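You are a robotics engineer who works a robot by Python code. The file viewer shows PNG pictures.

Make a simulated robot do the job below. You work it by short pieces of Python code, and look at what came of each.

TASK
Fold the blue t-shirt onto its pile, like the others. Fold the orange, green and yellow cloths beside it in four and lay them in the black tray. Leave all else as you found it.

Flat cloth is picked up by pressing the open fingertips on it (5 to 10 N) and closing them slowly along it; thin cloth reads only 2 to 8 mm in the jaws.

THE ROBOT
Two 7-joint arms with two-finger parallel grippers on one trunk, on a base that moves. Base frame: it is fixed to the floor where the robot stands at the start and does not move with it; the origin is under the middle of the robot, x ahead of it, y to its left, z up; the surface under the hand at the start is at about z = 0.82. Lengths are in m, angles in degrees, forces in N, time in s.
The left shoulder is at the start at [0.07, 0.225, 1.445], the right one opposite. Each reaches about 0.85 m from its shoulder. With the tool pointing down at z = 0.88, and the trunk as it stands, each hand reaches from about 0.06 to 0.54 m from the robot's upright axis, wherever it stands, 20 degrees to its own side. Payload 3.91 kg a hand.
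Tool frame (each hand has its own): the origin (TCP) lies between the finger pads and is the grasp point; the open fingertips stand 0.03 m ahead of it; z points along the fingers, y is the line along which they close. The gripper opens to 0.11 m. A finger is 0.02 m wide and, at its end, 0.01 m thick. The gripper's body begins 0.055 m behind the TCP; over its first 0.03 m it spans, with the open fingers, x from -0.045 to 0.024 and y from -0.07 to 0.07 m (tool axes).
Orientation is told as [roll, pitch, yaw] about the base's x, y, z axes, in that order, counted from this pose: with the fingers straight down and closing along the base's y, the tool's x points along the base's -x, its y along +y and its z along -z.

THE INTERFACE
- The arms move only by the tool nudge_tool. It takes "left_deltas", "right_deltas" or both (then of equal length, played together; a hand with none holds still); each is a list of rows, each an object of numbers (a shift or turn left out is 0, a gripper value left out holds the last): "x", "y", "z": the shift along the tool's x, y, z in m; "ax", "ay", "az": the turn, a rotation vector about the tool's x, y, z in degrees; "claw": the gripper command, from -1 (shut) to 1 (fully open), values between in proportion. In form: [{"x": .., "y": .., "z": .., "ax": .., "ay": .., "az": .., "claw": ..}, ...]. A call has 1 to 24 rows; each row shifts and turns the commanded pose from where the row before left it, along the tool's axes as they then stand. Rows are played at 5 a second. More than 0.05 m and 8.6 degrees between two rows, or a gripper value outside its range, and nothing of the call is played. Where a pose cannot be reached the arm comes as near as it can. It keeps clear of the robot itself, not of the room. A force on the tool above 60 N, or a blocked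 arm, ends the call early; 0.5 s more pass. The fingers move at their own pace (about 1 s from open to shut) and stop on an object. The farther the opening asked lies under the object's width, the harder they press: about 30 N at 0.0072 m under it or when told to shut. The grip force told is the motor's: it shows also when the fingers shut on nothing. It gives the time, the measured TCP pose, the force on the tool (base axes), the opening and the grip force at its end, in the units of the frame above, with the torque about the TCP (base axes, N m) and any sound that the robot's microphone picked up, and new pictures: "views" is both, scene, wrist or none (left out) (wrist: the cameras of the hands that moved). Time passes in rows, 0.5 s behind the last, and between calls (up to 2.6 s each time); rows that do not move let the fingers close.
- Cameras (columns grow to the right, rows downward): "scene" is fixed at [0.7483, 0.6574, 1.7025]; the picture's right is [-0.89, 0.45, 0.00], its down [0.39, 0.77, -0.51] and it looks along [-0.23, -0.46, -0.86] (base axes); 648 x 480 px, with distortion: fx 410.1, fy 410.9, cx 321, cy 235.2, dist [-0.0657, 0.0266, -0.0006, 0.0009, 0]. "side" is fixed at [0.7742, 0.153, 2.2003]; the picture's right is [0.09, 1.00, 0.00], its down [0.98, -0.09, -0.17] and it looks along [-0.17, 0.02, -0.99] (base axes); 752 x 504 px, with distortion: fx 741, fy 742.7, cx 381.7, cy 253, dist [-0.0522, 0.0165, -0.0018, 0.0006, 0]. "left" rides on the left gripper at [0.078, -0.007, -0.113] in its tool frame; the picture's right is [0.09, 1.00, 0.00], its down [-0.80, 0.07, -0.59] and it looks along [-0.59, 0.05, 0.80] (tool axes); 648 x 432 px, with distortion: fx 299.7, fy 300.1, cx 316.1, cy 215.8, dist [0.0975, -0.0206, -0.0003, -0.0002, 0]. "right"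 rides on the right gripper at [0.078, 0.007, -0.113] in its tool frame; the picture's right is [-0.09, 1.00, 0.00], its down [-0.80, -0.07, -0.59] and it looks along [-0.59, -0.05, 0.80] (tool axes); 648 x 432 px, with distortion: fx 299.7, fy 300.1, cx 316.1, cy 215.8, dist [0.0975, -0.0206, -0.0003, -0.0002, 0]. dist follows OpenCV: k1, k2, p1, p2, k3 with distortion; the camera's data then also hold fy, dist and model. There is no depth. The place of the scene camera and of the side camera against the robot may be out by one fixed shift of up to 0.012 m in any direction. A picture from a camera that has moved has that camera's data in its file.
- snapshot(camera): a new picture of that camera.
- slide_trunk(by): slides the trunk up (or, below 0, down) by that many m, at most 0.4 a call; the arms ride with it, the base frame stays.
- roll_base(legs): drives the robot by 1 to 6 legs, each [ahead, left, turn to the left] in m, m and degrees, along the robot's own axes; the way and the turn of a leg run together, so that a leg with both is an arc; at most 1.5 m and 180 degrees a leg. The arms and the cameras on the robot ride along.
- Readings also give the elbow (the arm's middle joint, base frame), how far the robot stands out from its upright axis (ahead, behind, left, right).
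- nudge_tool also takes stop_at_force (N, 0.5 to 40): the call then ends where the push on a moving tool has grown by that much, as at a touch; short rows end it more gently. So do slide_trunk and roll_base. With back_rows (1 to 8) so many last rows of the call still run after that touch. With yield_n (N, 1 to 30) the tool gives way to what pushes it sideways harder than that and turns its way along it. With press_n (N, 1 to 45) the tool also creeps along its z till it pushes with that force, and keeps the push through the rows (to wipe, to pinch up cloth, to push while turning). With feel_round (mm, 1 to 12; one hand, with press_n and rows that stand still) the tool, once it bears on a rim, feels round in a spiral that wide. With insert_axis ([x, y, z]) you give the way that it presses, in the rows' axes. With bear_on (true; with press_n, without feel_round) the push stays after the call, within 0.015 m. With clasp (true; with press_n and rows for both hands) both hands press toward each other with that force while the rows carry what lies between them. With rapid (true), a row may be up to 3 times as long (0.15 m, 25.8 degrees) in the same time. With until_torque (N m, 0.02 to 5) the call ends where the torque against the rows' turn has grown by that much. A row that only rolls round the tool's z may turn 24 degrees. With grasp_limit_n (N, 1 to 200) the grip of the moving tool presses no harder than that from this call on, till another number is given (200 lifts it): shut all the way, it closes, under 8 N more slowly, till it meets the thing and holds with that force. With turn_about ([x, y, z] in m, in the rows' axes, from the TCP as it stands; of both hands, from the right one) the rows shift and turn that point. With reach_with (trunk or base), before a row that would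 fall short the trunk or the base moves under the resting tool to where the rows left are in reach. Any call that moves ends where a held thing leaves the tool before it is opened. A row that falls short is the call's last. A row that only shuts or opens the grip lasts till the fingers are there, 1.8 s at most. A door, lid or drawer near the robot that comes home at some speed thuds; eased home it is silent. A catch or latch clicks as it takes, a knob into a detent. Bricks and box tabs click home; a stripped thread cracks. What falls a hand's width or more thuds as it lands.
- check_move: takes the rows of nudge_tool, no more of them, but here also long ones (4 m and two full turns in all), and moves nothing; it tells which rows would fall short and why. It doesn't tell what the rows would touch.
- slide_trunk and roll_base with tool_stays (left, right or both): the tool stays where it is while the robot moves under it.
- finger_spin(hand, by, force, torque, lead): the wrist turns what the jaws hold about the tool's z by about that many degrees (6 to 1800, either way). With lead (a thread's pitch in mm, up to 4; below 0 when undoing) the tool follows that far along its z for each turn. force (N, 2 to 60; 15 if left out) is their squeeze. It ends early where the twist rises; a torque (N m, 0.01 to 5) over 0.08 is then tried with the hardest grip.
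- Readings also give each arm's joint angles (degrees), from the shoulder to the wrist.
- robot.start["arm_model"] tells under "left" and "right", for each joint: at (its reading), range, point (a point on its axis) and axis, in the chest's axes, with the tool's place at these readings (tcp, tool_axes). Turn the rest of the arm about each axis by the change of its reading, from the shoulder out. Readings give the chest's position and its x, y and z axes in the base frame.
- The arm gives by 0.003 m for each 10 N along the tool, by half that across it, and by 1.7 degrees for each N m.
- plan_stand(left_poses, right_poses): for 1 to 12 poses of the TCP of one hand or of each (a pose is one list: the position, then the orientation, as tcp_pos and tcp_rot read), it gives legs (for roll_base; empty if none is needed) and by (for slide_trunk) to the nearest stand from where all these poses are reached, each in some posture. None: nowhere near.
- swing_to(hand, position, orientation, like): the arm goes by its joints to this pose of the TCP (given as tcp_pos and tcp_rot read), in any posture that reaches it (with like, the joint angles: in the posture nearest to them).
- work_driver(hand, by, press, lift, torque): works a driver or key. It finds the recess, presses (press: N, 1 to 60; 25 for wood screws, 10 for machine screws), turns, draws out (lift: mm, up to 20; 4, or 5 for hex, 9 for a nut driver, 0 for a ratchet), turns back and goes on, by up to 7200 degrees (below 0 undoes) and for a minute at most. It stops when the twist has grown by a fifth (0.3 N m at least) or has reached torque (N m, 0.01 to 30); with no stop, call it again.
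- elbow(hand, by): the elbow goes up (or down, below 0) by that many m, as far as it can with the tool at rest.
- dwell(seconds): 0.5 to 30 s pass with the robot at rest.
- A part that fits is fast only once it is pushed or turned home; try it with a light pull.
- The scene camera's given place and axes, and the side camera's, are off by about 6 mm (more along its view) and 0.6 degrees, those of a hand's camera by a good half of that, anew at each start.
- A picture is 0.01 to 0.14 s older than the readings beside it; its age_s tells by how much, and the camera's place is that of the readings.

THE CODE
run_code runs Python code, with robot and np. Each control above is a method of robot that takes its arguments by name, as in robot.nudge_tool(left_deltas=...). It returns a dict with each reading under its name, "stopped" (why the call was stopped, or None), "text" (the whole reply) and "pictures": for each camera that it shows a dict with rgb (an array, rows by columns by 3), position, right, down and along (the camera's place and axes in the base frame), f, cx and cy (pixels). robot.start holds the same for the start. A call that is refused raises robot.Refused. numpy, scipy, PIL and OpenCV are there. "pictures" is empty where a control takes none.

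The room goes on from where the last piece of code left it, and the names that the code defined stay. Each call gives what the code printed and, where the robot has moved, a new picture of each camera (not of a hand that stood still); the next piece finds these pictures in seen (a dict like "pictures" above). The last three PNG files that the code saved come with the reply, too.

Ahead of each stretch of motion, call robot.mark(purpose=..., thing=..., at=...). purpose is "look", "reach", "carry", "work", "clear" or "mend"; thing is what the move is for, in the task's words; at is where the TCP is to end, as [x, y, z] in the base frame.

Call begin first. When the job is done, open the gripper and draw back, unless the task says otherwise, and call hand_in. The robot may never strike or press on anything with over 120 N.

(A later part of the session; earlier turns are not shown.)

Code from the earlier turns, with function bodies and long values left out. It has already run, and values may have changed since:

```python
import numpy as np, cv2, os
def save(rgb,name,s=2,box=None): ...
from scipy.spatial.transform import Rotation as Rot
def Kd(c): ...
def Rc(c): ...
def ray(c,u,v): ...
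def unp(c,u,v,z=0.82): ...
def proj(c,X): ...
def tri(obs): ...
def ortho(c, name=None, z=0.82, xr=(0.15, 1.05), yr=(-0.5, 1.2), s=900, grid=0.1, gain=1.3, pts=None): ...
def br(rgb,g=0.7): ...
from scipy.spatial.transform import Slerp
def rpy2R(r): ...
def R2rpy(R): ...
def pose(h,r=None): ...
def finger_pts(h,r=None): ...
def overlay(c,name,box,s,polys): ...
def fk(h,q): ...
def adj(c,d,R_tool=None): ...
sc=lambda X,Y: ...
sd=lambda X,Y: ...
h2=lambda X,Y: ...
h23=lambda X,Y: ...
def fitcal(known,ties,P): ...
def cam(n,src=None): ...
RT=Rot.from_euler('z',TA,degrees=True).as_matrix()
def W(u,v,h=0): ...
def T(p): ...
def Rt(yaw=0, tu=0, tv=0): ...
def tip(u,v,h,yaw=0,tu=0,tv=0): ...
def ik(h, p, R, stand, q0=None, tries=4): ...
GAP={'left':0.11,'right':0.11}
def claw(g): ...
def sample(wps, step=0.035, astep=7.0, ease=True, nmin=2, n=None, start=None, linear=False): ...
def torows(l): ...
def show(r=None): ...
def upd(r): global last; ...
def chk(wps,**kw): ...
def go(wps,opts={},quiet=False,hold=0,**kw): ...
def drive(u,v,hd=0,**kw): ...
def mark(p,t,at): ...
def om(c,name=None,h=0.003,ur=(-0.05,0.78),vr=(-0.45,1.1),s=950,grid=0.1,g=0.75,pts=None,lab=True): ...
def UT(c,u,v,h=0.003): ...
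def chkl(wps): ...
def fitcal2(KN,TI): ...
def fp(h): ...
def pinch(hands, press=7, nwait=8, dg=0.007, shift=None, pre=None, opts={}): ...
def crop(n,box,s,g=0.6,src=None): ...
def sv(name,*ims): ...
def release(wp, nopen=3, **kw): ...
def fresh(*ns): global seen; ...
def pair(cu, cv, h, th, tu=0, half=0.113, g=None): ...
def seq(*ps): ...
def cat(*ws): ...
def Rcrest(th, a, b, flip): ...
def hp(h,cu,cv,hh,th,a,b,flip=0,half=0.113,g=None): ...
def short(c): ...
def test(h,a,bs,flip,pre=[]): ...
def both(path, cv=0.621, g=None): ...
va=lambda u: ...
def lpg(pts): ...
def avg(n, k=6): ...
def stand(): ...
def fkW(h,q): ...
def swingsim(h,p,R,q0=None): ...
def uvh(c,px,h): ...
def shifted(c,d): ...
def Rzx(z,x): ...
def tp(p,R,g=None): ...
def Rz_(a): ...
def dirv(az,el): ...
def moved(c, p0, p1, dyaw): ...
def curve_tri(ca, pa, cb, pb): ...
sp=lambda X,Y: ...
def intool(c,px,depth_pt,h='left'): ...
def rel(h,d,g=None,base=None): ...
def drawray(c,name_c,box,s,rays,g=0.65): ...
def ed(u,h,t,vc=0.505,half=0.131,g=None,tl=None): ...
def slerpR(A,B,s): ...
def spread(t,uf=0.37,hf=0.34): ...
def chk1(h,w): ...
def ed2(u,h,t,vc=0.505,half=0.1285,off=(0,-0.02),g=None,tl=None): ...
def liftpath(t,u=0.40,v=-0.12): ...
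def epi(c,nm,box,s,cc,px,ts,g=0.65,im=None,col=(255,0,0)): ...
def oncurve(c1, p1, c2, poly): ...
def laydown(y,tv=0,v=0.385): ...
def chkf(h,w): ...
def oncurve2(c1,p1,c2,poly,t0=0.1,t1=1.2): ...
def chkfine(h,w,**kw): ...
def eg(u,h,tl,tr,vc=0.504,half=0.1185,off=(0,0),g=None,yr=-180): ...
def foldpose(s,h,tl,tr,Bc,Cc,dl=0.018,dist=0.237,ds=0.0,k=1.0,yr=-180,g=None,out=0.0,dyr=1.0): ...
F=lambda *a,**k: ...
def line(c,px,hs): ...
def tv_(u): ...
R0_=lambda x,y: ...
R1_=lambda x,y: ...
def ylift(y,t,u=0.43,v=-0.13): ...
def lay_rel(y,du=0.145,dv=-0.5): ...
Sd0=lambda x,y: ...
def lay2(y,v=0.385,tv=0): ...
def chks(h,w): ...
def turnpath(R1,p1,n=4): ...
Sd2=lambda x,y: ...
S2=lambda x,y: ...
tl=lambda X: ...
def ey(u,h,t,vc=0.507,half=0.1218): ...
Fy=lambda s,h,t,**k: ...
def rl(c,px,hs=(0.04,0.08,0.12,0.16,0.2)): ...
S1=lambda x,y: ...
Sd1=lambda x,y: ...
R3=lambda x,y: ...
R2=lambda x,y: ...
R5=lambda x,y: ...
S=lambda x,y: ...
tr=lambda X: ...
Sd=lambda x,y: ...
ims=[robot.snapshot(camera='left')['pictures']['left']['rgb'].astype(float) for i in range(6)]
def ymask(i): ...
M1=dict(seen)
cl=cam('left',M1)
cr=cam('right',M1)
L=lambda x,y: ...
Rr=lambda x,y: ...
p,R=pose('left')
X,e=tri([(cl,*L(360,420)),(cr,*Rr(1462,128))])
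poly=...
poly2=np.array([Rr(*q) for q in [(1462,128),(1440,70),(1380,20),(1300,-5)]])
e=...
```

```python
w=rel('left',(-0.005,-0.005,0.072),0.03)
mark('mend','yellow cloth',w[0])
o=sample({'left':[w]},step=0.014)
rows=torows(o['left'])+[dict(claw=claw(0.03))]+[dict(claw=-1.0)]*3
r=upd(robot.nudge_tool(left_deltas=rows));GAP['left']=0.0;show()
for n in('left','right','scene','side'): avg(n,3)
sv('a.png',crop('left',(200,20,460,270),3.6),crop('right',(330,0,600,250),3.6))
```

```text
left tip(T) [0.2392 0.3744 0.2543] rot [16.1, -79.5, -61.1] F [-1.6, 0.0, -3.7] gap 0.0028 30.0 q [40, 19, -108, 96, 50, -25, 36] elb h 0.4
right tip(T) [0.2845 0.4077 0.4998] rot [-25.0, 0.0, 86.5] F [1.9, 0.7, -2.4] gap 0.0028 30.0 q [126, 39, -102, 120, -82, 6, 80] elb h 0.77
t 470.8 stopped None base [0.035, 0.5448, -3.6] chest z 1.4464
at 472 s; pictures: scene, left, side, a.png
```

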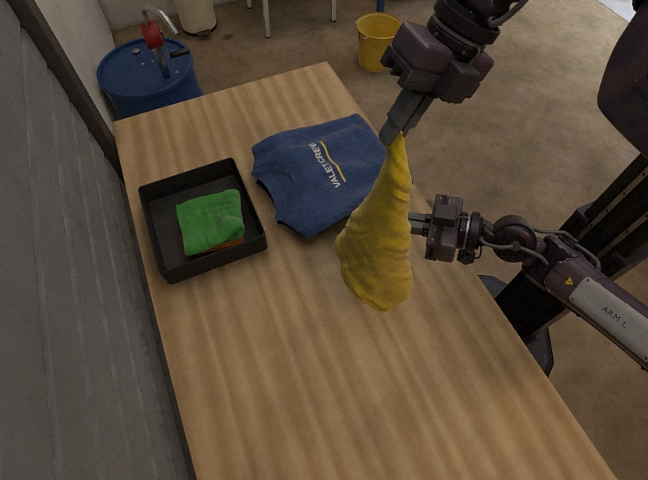

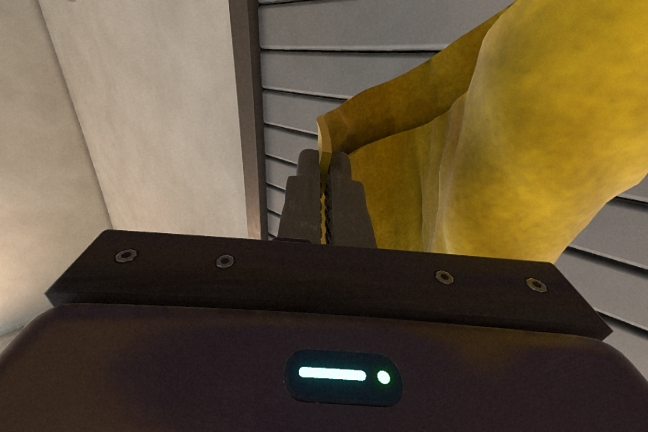

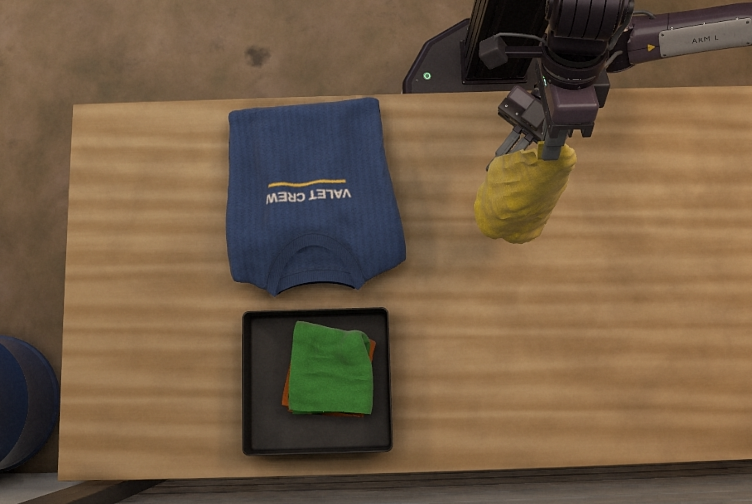

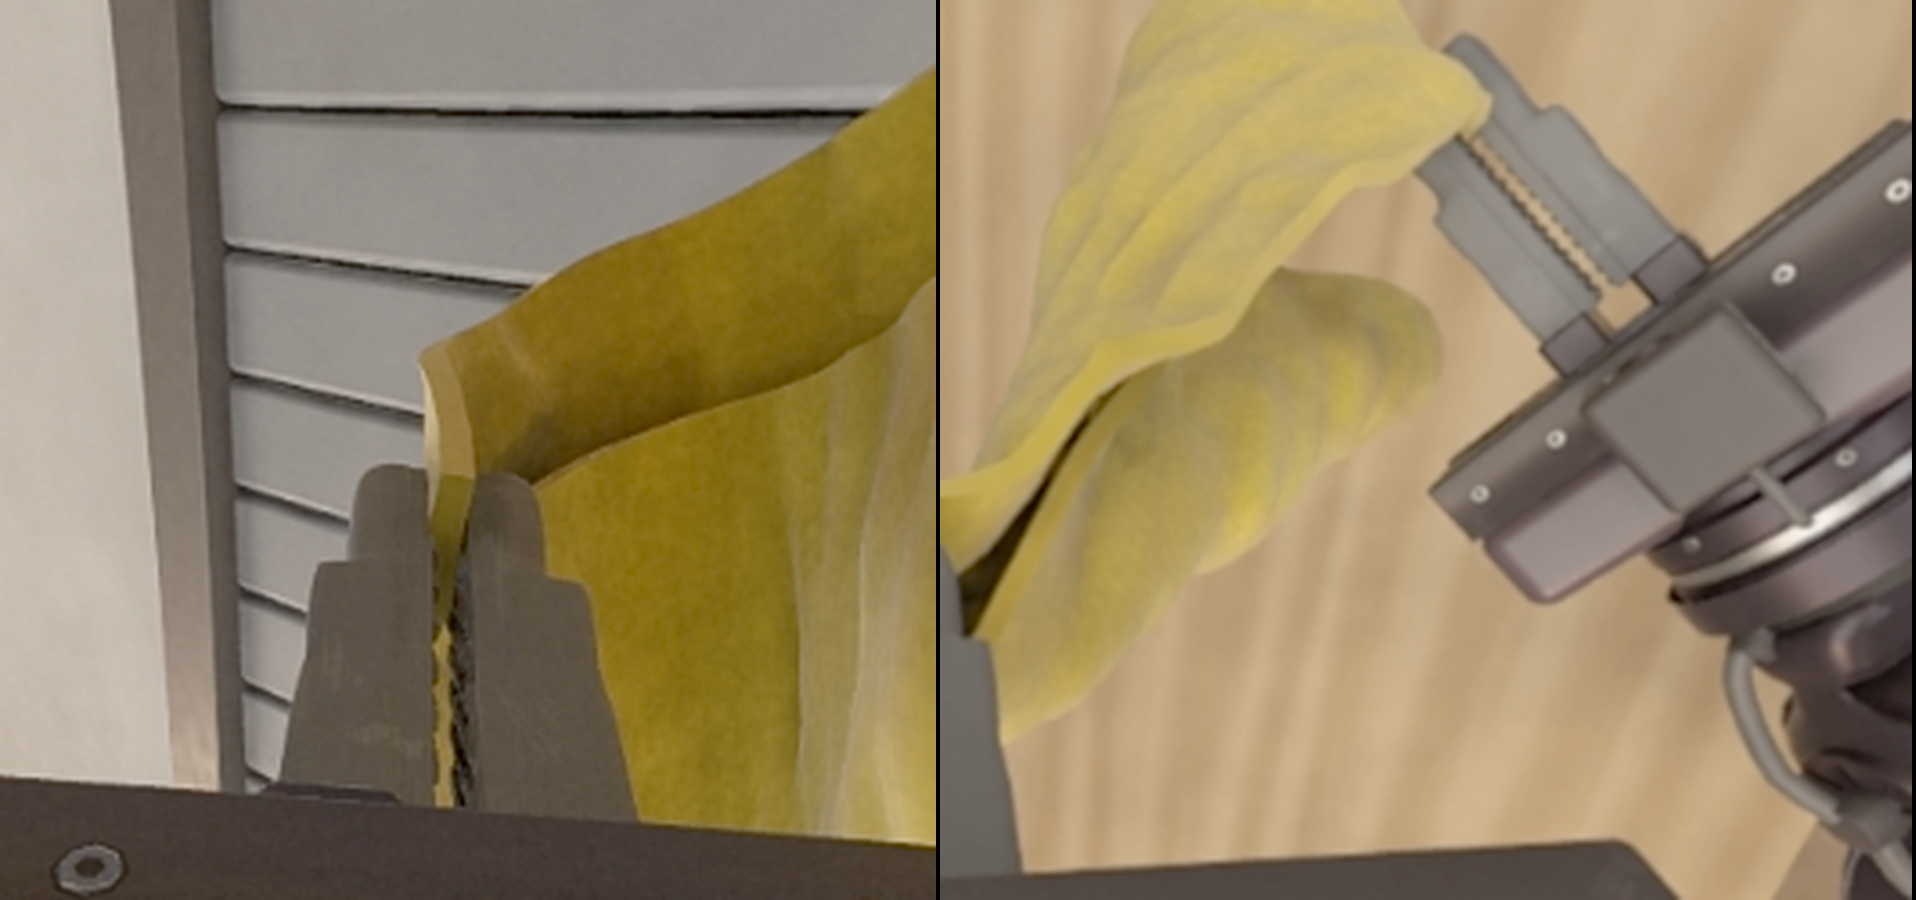

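```python
pl,RL0=pose('left');RL1=Rt(-90,45)
S=lambda t:Slerp([0,1],Rot.from_matrix([RL0,RL1]))(t).as_matrix()
def spread(H=0.33):
    Lp=[((0.262,0.425,0.272),0.18),((0.31,0.515,0.305),0.5),((0.36,0.59,H-0.005),0.8),((0.383,0.607,H),0.97),((0.385,0.625,H),1)]
    Rp=[(0.315,0.40,0.455,55,32),(0.36,0.392,0.39,22,40),(0.385,0.39,H+0.012,0,45),(0.385,0.388,H+0.003,-90,45),(0.385,0.386,H,-180,45)]
    return {'left':[tp(p,S(t)) for p,t in Lp],'right':[tip(*x) for x in Rp]}
for H in(0.32,0.335):
    ws=spread(H);chk(ws,step=0.02,astep=7.5)
o=sample(spread(0.33),step=0.02,astep=7.5)
print(np.round([np.linalg.norm((a[0]+a[1][:,2]*0.03)-(b[0]+b[1][:,2]*0.03)) for a,b in zip(o['left'],o['right'])],3))
```

```text
rows 40 every row is in reach
rows 40 every row is in reach
[0.252 0.246 0.234 0.221 0.208 0.195 0.183 0.171 0.162 0.156 0.156 0.16
 0.168 0.181 0.194 0.202 0.204 0.206 0.208 0.209 0.21  0.212 0.213 0.214
 0.215 0.216 0.217 0.219 0.22  0.222 0.223 0.225 0.226 0.228 0.23  0.231
 0.233 0.235 0.237 0.238 0.239]
at 472 s; pictures: scene, side
```

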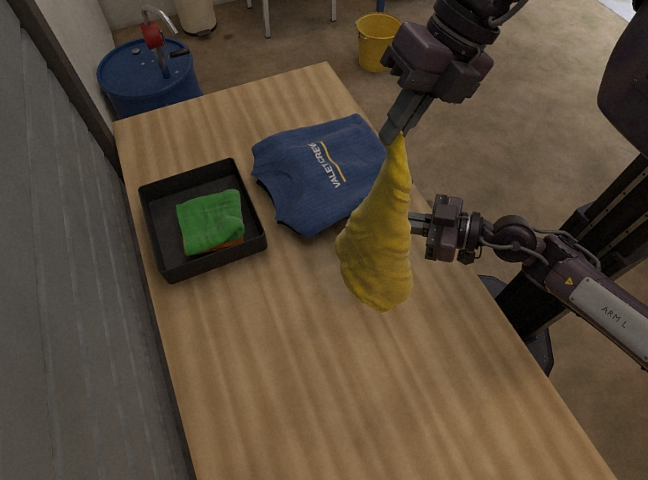

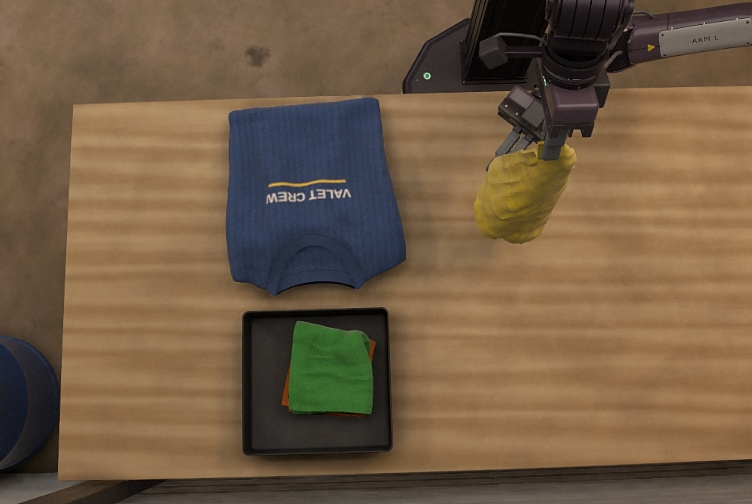

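```python
def spread(H=0.335):
    Lp=[((0.232,0.44,0.276),0.18),((0.29,0.55,0.31),0.5),((0.355,0.602,H-0.003),0.8),((0.383,0.613,H),0.97),((0.385,0.625,H),1)]
    Rp=[(0.315,0.40,0.46,52,32),(0.36,0.392,0.395,18,40),(0.385,0.39,H+0.012,-8,45),(0.385,0.388,H+0.003,-90,45),(0.385,0.386,H,-180,45)]
    return {'left':[tp(p,S(t)) for p,t in Lp],'right':[tip(*x) for x in Rp]}
ws=spread();rr=chk(ws,step=0.02,astep=7.5)
o=sample(ws,step=0.02,astep=7.5)
dd=np.round([np.linalg.norm((a[0]+a[1][:,2]*0.03)-(b[0]+b[1][:,2]*0.03)) for a,b in zip(o['left'],o['right'])],3);print(dd)
if 'every row' in rr['text'] and dd[1:].max()<0.25:
    mark('mend','yellow cloth',ws['left'][-1][0])
    go(ws,step=0.02,astep=7.5)
    for n in('left','right','scene','side'): avg(n,3)
    sv('a.png',crop('scene',(230,80,560,400),2.8),crop('side',(400,50,752,370),2.8))
```

```text
rows 40 every row is in reach
[0.252 0.246 0.236 0.227 0.218 0.21  0.204 0.198 0.193 0.19  0.189 0.19
 0.193 0.196 0.201 0.208 0.214 0.216 0.217 0.218 0.218 0.219 0.22  0.221
 0.222 0.223 0.224 0.225 0.226 0.227 0.228 0.229 0.23  0.231 0.232 0.233
 0.235 0.236 0.237 0.238 0.239]
rows 40
left tip(T) [0.3848 0.6258 0.3353] rot [45.1, -0.1, -93.3] F [-0.5, -0.6, -3.2] gap 0.0028 29.9 q [78, 36, -88, 107, -65, -52, 58] elb h 0.58
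right tip(T) [0.3858 0.3879 0.3351] rot [0.5, 45.1, 176.9] F [0.5, -0.7, -1.2] gap 0.0028 29.9 q [10, 9, -25, 114, 33, -76, 174] elb h 0.34
t 481.5 stopped None base [0.035, 0.5448, -3.6] chest z 1.447
["left joints allow a turn about the tool's z of: [260.0, -300.0]", "right joints allow a turn about the tool's z of: [30.0, -360.0]"]
at 484 s; pictures: scene, right, left, side, a.png
```

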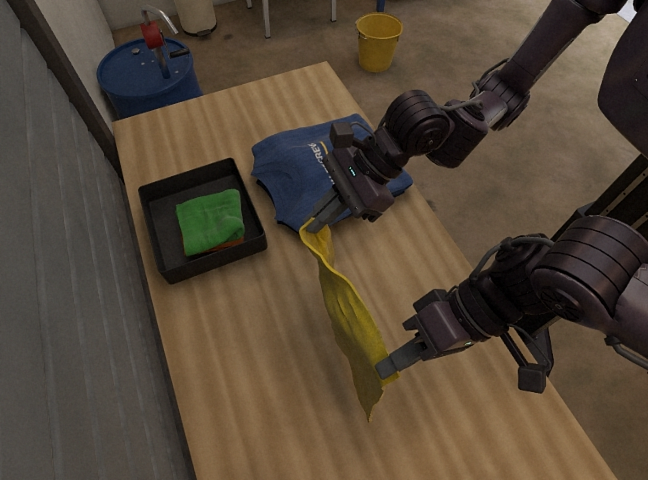

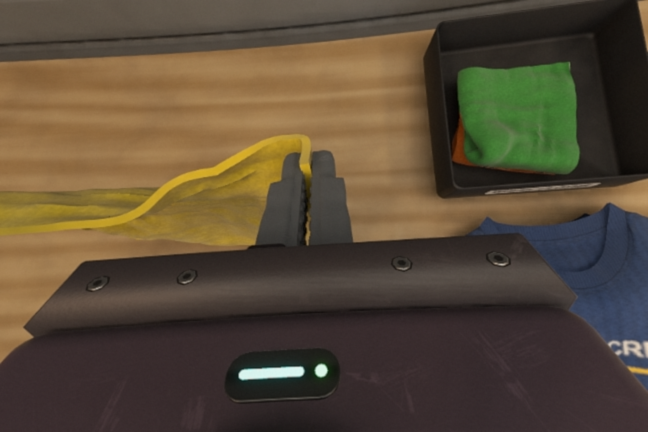

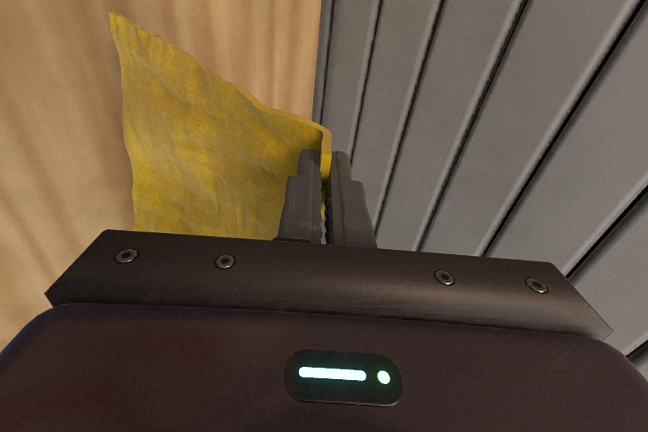

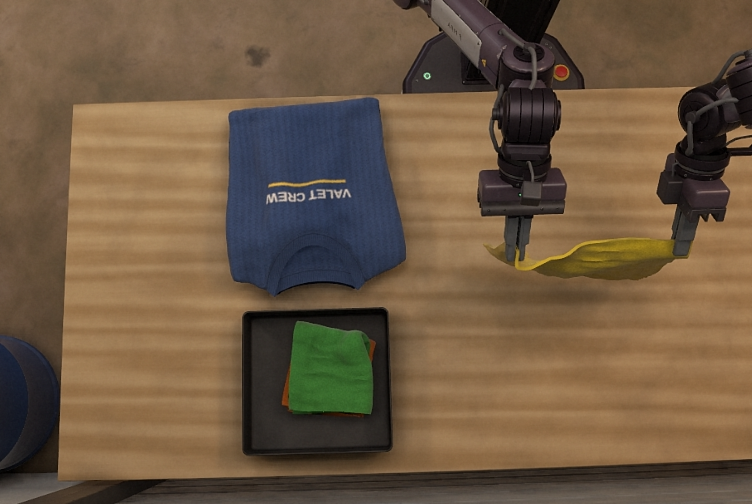

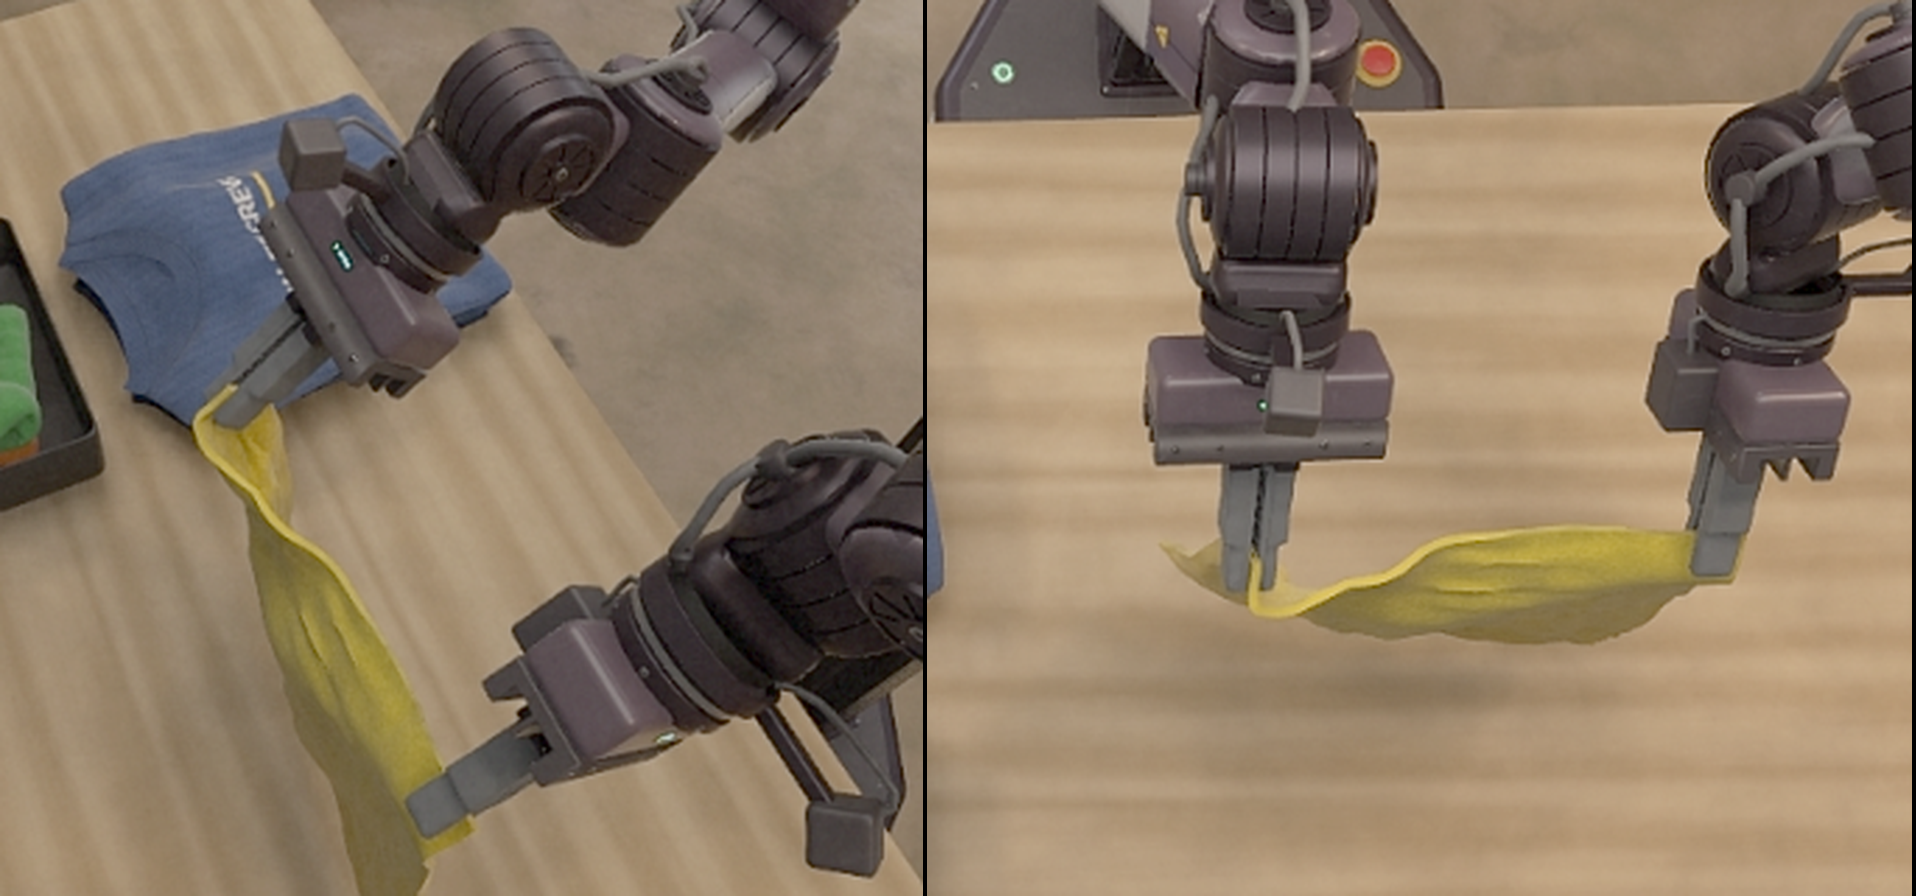

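```python
X,e=tri([(cam('left'),110,13),(cam('scene'),369,420)]);print('C',T(X).round(4),np.round(e,4))
for h in(0.04,0.06,0.08): print('B',h,UT(cam('side'),400+(1160-927)/2.8,50+545/2.8,h).round(4))
for h in(0.04,0.06,0.08): print('mid',h,UT(cam('side'),400+(1550-927)/2.8,50+640/2.8,h).round(4))
vc=0.506;half=0.120
path=[(0.383,0.30,44,45),(0.355,0.272,42,44),(0.30,0.25,36,40),(0.24,0.195,27,34),(0.172,0.135,15,27),(0.12,0.124,8,22)]
ws=seq(*[eg(u,h,tl,tr,vc,half) for u,h,tl,tr in path]);chk(ws,step=0.02)
sv('b.png',crop('scene',(270,200,450,440),4),crop('right',(0,100,400,280),2.4))
```

```text
C [0.3873 0.656  0.0708] [0.0013 0.0013]
B 0.04 [0.313  0.3883 0.04  ]
B 0.06 [0.3166 0.3853 0.06  ]
B 0.08 [0.3203 0.3822 0.08  ]
mid 0.04 [0.3838 0.6408 0.04  ]
mid 0.06 [0.3864 0.634  0.06  ]
mid 0.08 [0.3891 0.6272 0.08  ]
rows 19 every row is in reach
at 484 s; pictures: scene, side, b.png
```

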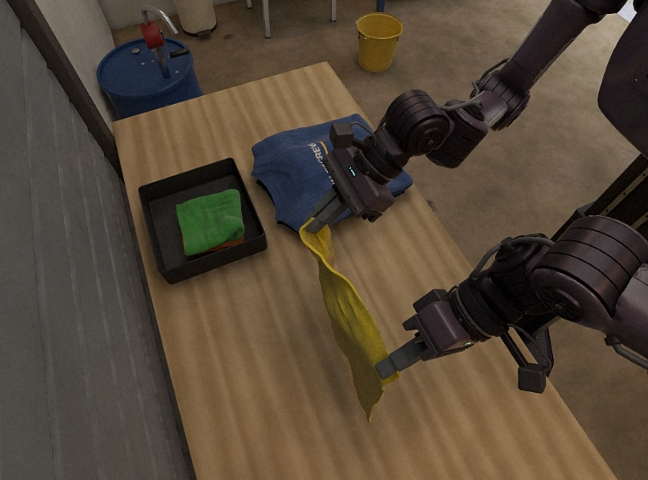

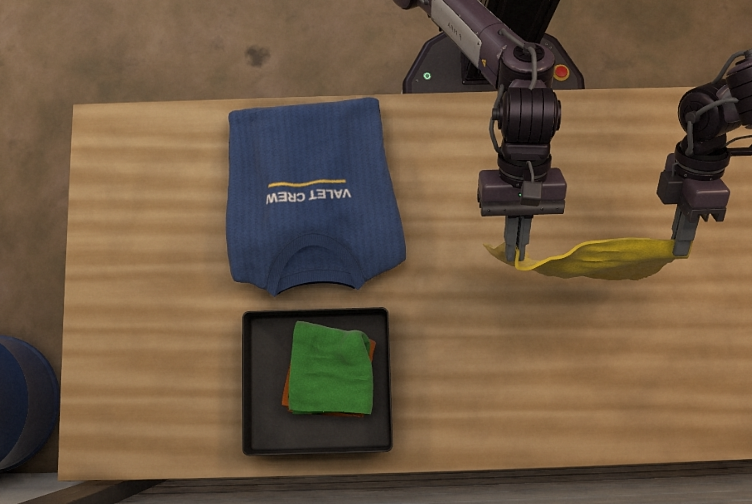

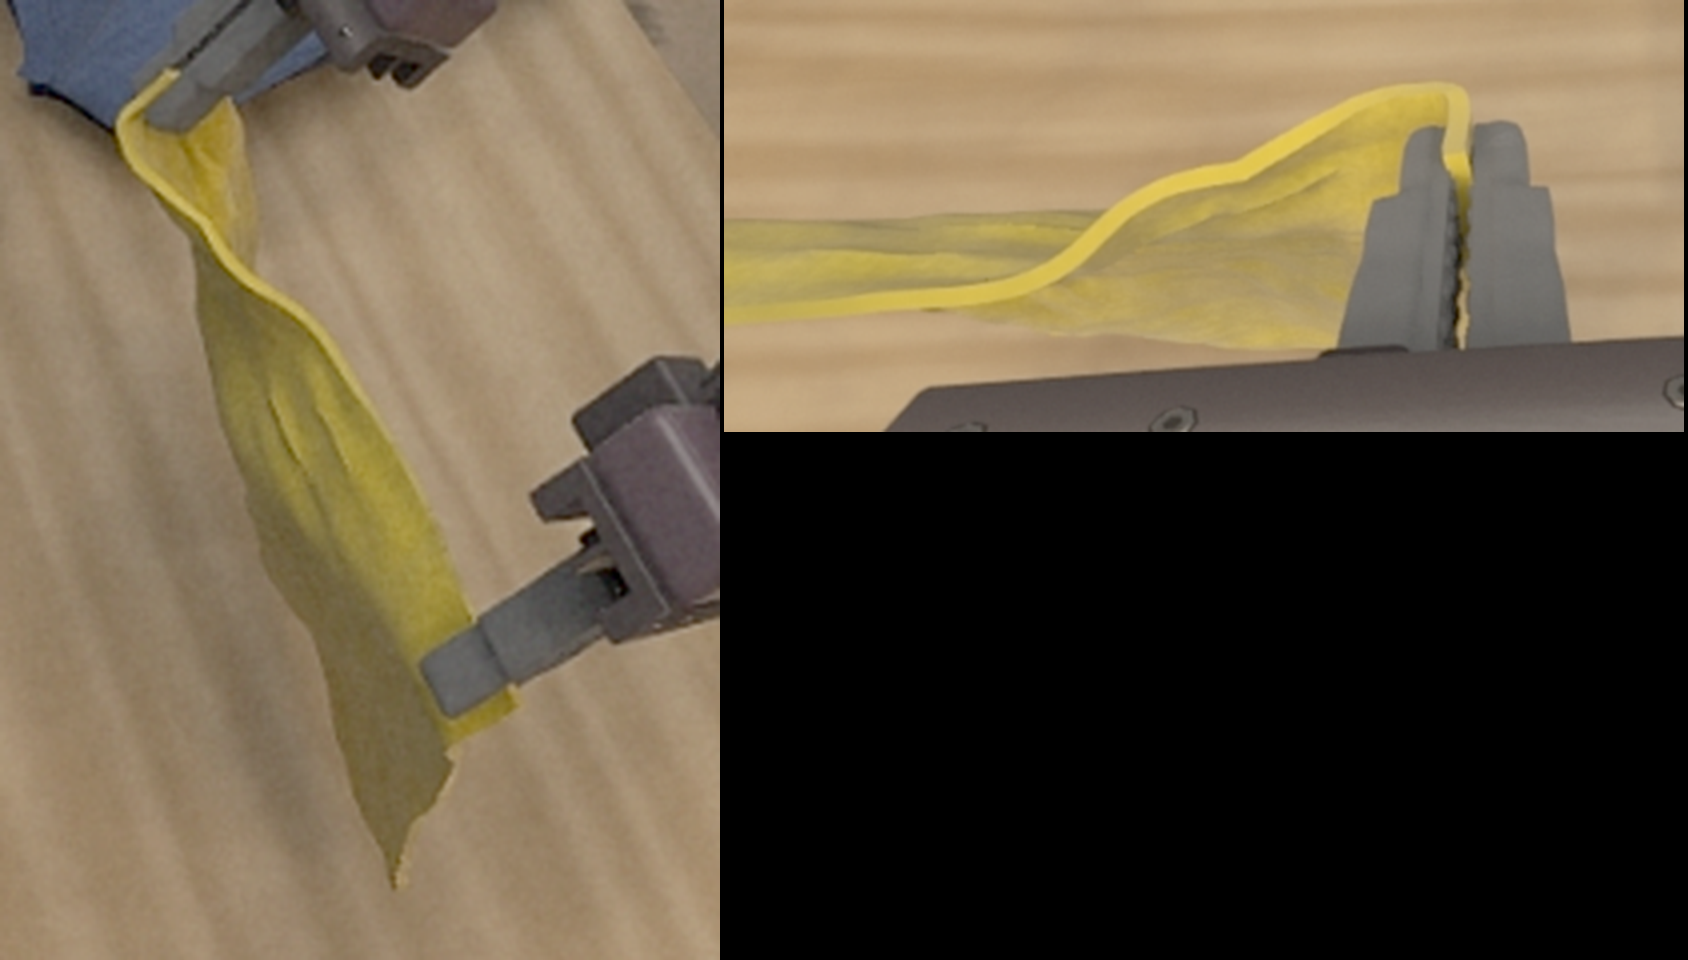

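```python
vc=0.506;half=0.1185
path=[(0.41,0.29,45,50,(-0.008,0.012)),(0.408,0.256,45,52,(-0.012,0.014)),(0.37,0.241,42,50,(-0.015,0.014)),(0.295,0.222,35,44,(-0.015,0.012)),(0.23,0.183,26,35,(-0.015,0.007)),(0.17,0.136,15,27,(-0.015,0.002)),(0.128,0.124,8,22,(-0.015,0.0))]
ws=seq(*[eg(u,h,tl,tr,vc,half,off) for u,h,tl,tr,off in path]);rr=chk(ws,step=0.018)
if 'every row' in rr['text']:
    mark('work','yellow cloth',ws['left'][-1][0])
    go(ws,step=0.018)
    for n in('left','right','scene','side'): avg(n,3)
    sv('a.png',om(cam('scene'),None,0.003,(0.0,0.5),(0.3,0.75),2000,0.05),om(cam('side'),None,0.003,(0.0,0.5),(0.3,0.75),2000,0.05))
```

```text
rows 24 every row is in reach
rows 24
left tip(T) [0.1116 0.6264 0.1248] rot [8.0, 0.0, -93.9] F [1.3, 0.3, -0.4] gap 0.0028 29.9 q [55, 35, -98, 113, -71, -45, 72] elb h 0.48
right tip(T) [0.1284 0.3891 0.124 ] rot [-0.1, 21.9, 176.1] F [1.4, 0.7, -1.4] gap 0.0028 29.7 q [-37, -6, -21, 121, 41, -58, 150] elb h 0.38
t 489.0 stopped None base [0.035, 0.5448, -3.6] chest z 1.4469
["left joints allow a turn about the tool's z of: [270.0, -110.0]", "right joints allow a turn about the tool's z of: [0.0, -360.0]"]
at 489 s; pictures: scene, right, left, side, a.png
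```

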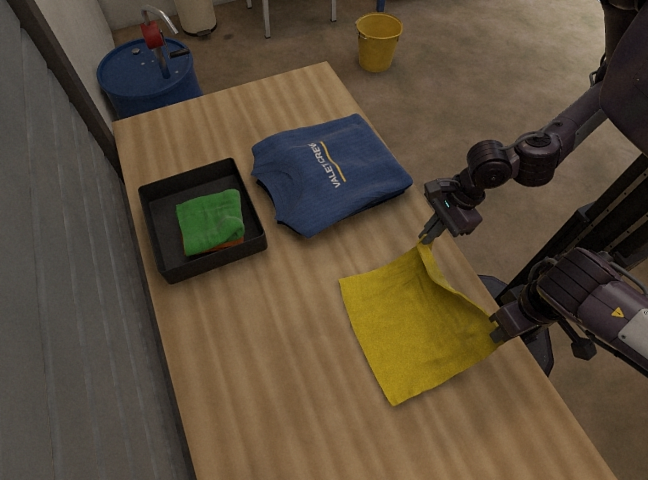

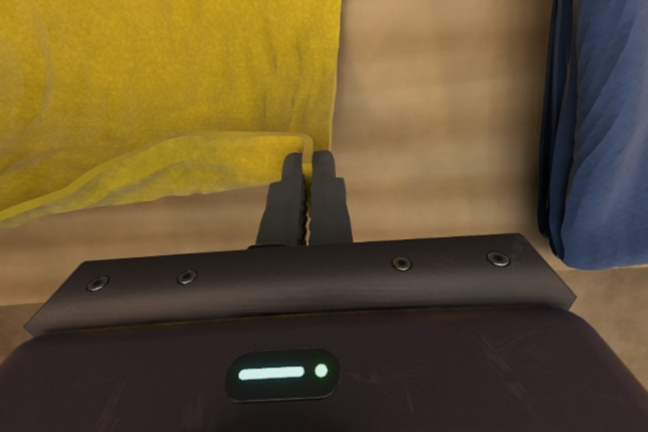

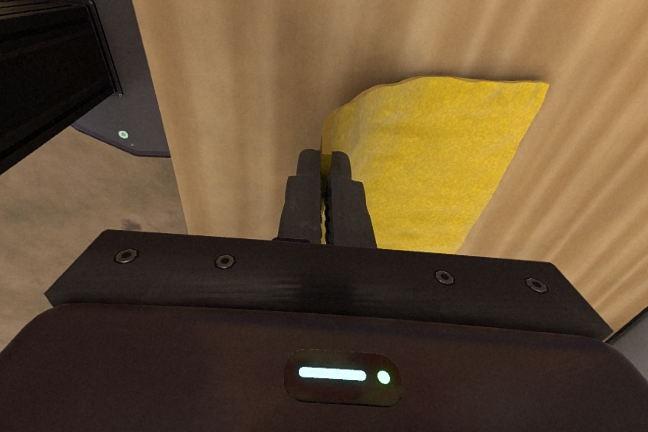

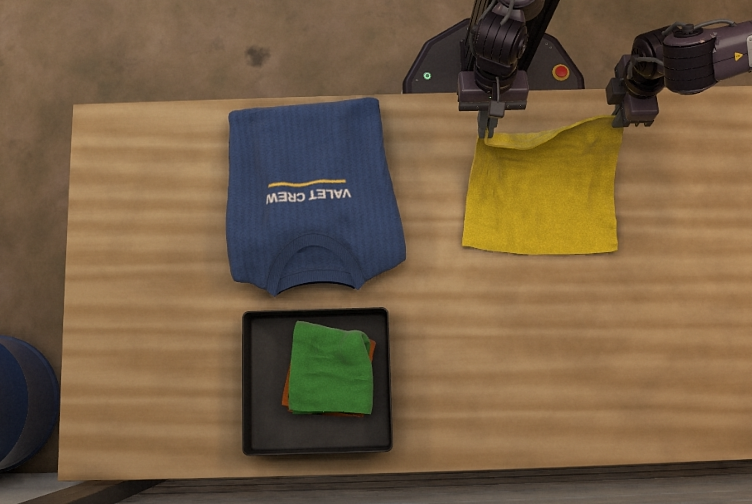

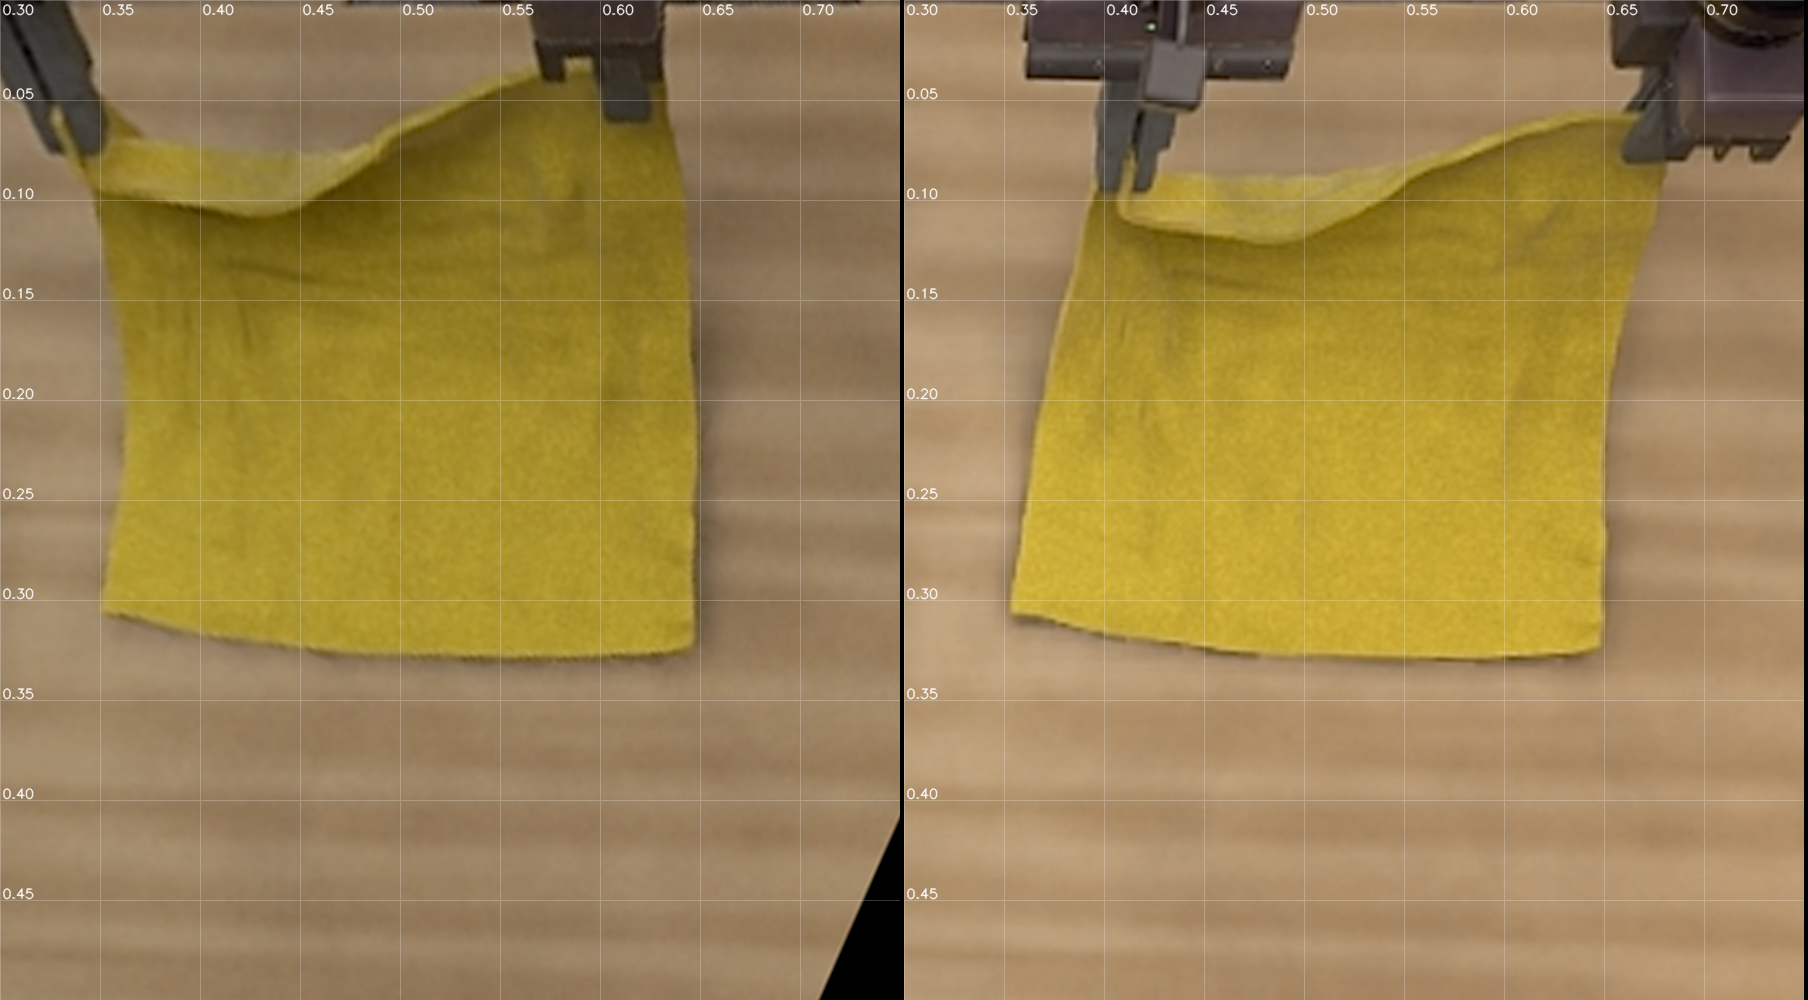

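```python
Bc=np.array([0.307,0.353]);Cc=np.array([0.325,0.647])
P=[(0.175,0.126,4,16,0.239,-0.022,0.4),(0.137,0.117,0,11,0.241,-0.014,0.7),(0.085,0.083,-5,5,0.243,-0.007,1),(0.044,0.043,-8,1,0.245,-0.004,1),(0.021,0.015,-10,0,0.246,-0.003,1)]
for dy in(1.0,0.0):
    ws=seq(*[foldpose(s,h,tl,tr,Bc,Cc,0.018,d,ds,k,dyr=dy) for s,h,tl,tr,d,ds,k in P]);rr=chk(ws,step=0.016)
for a,b in zip(ws['left'],ws['right']): print(T(a[0]+a[1][:,2]*0.03).round(3),T(b[0]+b[1][:,2]*0.03).round(3))
```

```text
rows 17 every row is in reach
rows 17 every row is in reach
[0.149 0.64  0.126] [0.157 0.4   0.126]
[0.187 0.637 0.117] [0.186 0.396 0.117]
[0.239 0.634 0.083] [0.231 0.391 0.083]
[0.28  0.632 0.043] [0.269 0.387 0.043]
[0.303 0.63  0.015] [0.291 0.385 0.015]
at 489 s; pictures: scene, side
```

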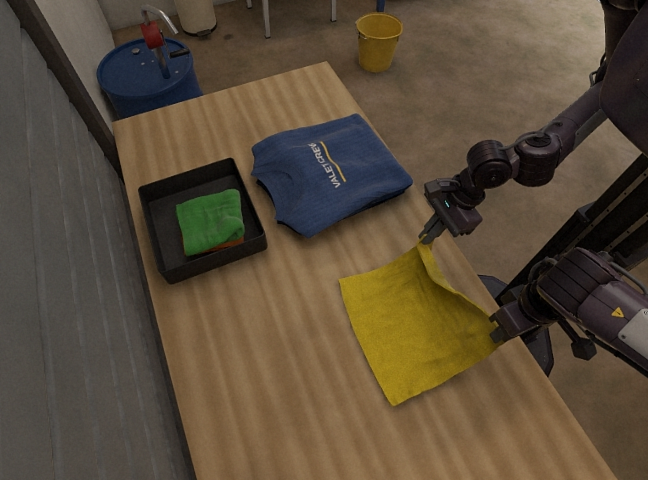

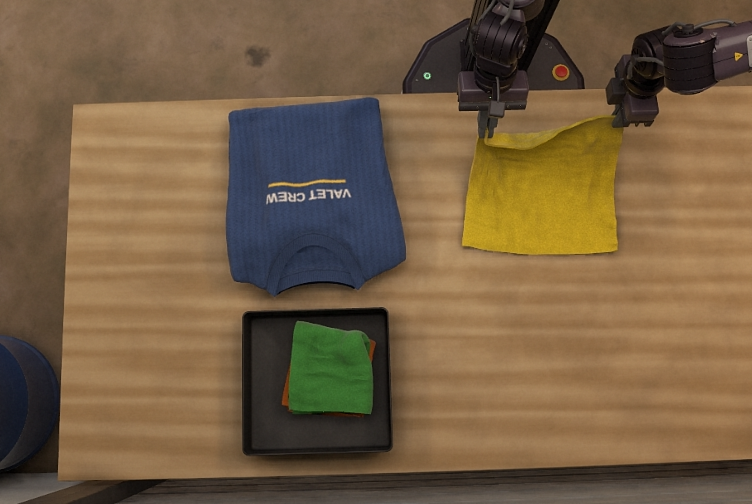

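```python
Lp=[(0.149,0.629,0.126,4,-1),(0.187,0.631,0.117,0,-2),(0.239,0.631,0.083,-5,-2),(0.28,0.631,0.043,-8,-2),(0.304,0.630,0.015,-10,-2)]
Rp=[(0.157,0.389,0.126,16,-1),(0.186,0.389,0.117,11,-2),(0.231,0.387,0.083,5,-3),(0.269,0.385,0.043,1,-4),(0.293,0.383,0.014,0,-4)]
ws={'left':[tp((u,v,h),Rz_(a)@Rt(-90,t)) for u,v,h,t,a in Lp],'right':[tp((u,v,h),Rz_(a)@Rt(-180,t)) for u,v,h,t,a in Rp]}
rr=chk(ws,step=0.016)
if 'every row' in rr['text']:
    mark('work','yellow cloth',ws['left'][-1][0])
    go(ws,step=0.016)
    for n in('left','right','scene','side'): avg(n,3)
    sv('a.png',om(cam('scene'),None,0.003,(0.1,0.42),(0.3,0.72),2200,0.05),om(cam('side'),None,0.003,(0.1,0.42),(0.3,0.72),2200,0.05))
    sv('b.png',crop('left',(130,20,520,270),2.4),crop('right',(110,20,500,270),2.4))
```

```text
rows 17 every row is in reach
rows 17
left tip(T) [0.3069 0.6282 0.014 ] rot [-9.9, 0.1, -95.7] F [1.2, 0.2, 0.0] gap 0.0028 29.9 q [61, -9, -134, 18, -55, 29, 42] elb h 0.47
right tip(T) [0.2933 0.3833 0.0146] rot [-0.2, 0.4, 172.2] F [0.2, 0.8, -0.8] gap 0.0028 29.8 q [12, -8, -7, 63, 26, -74, 168] elb h 0.34
t 493.6 stopped None base [0.035, 0.5449, -3.6] chest z 1.4473
["left joints allow a turn about the tool's z of: [230.0, -130.0]", "right joints allow a turn about the tool's z of: [0.0, -360.0]"]
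at 494 s; pictures: scene, right, left, side, a.png, b.png
```

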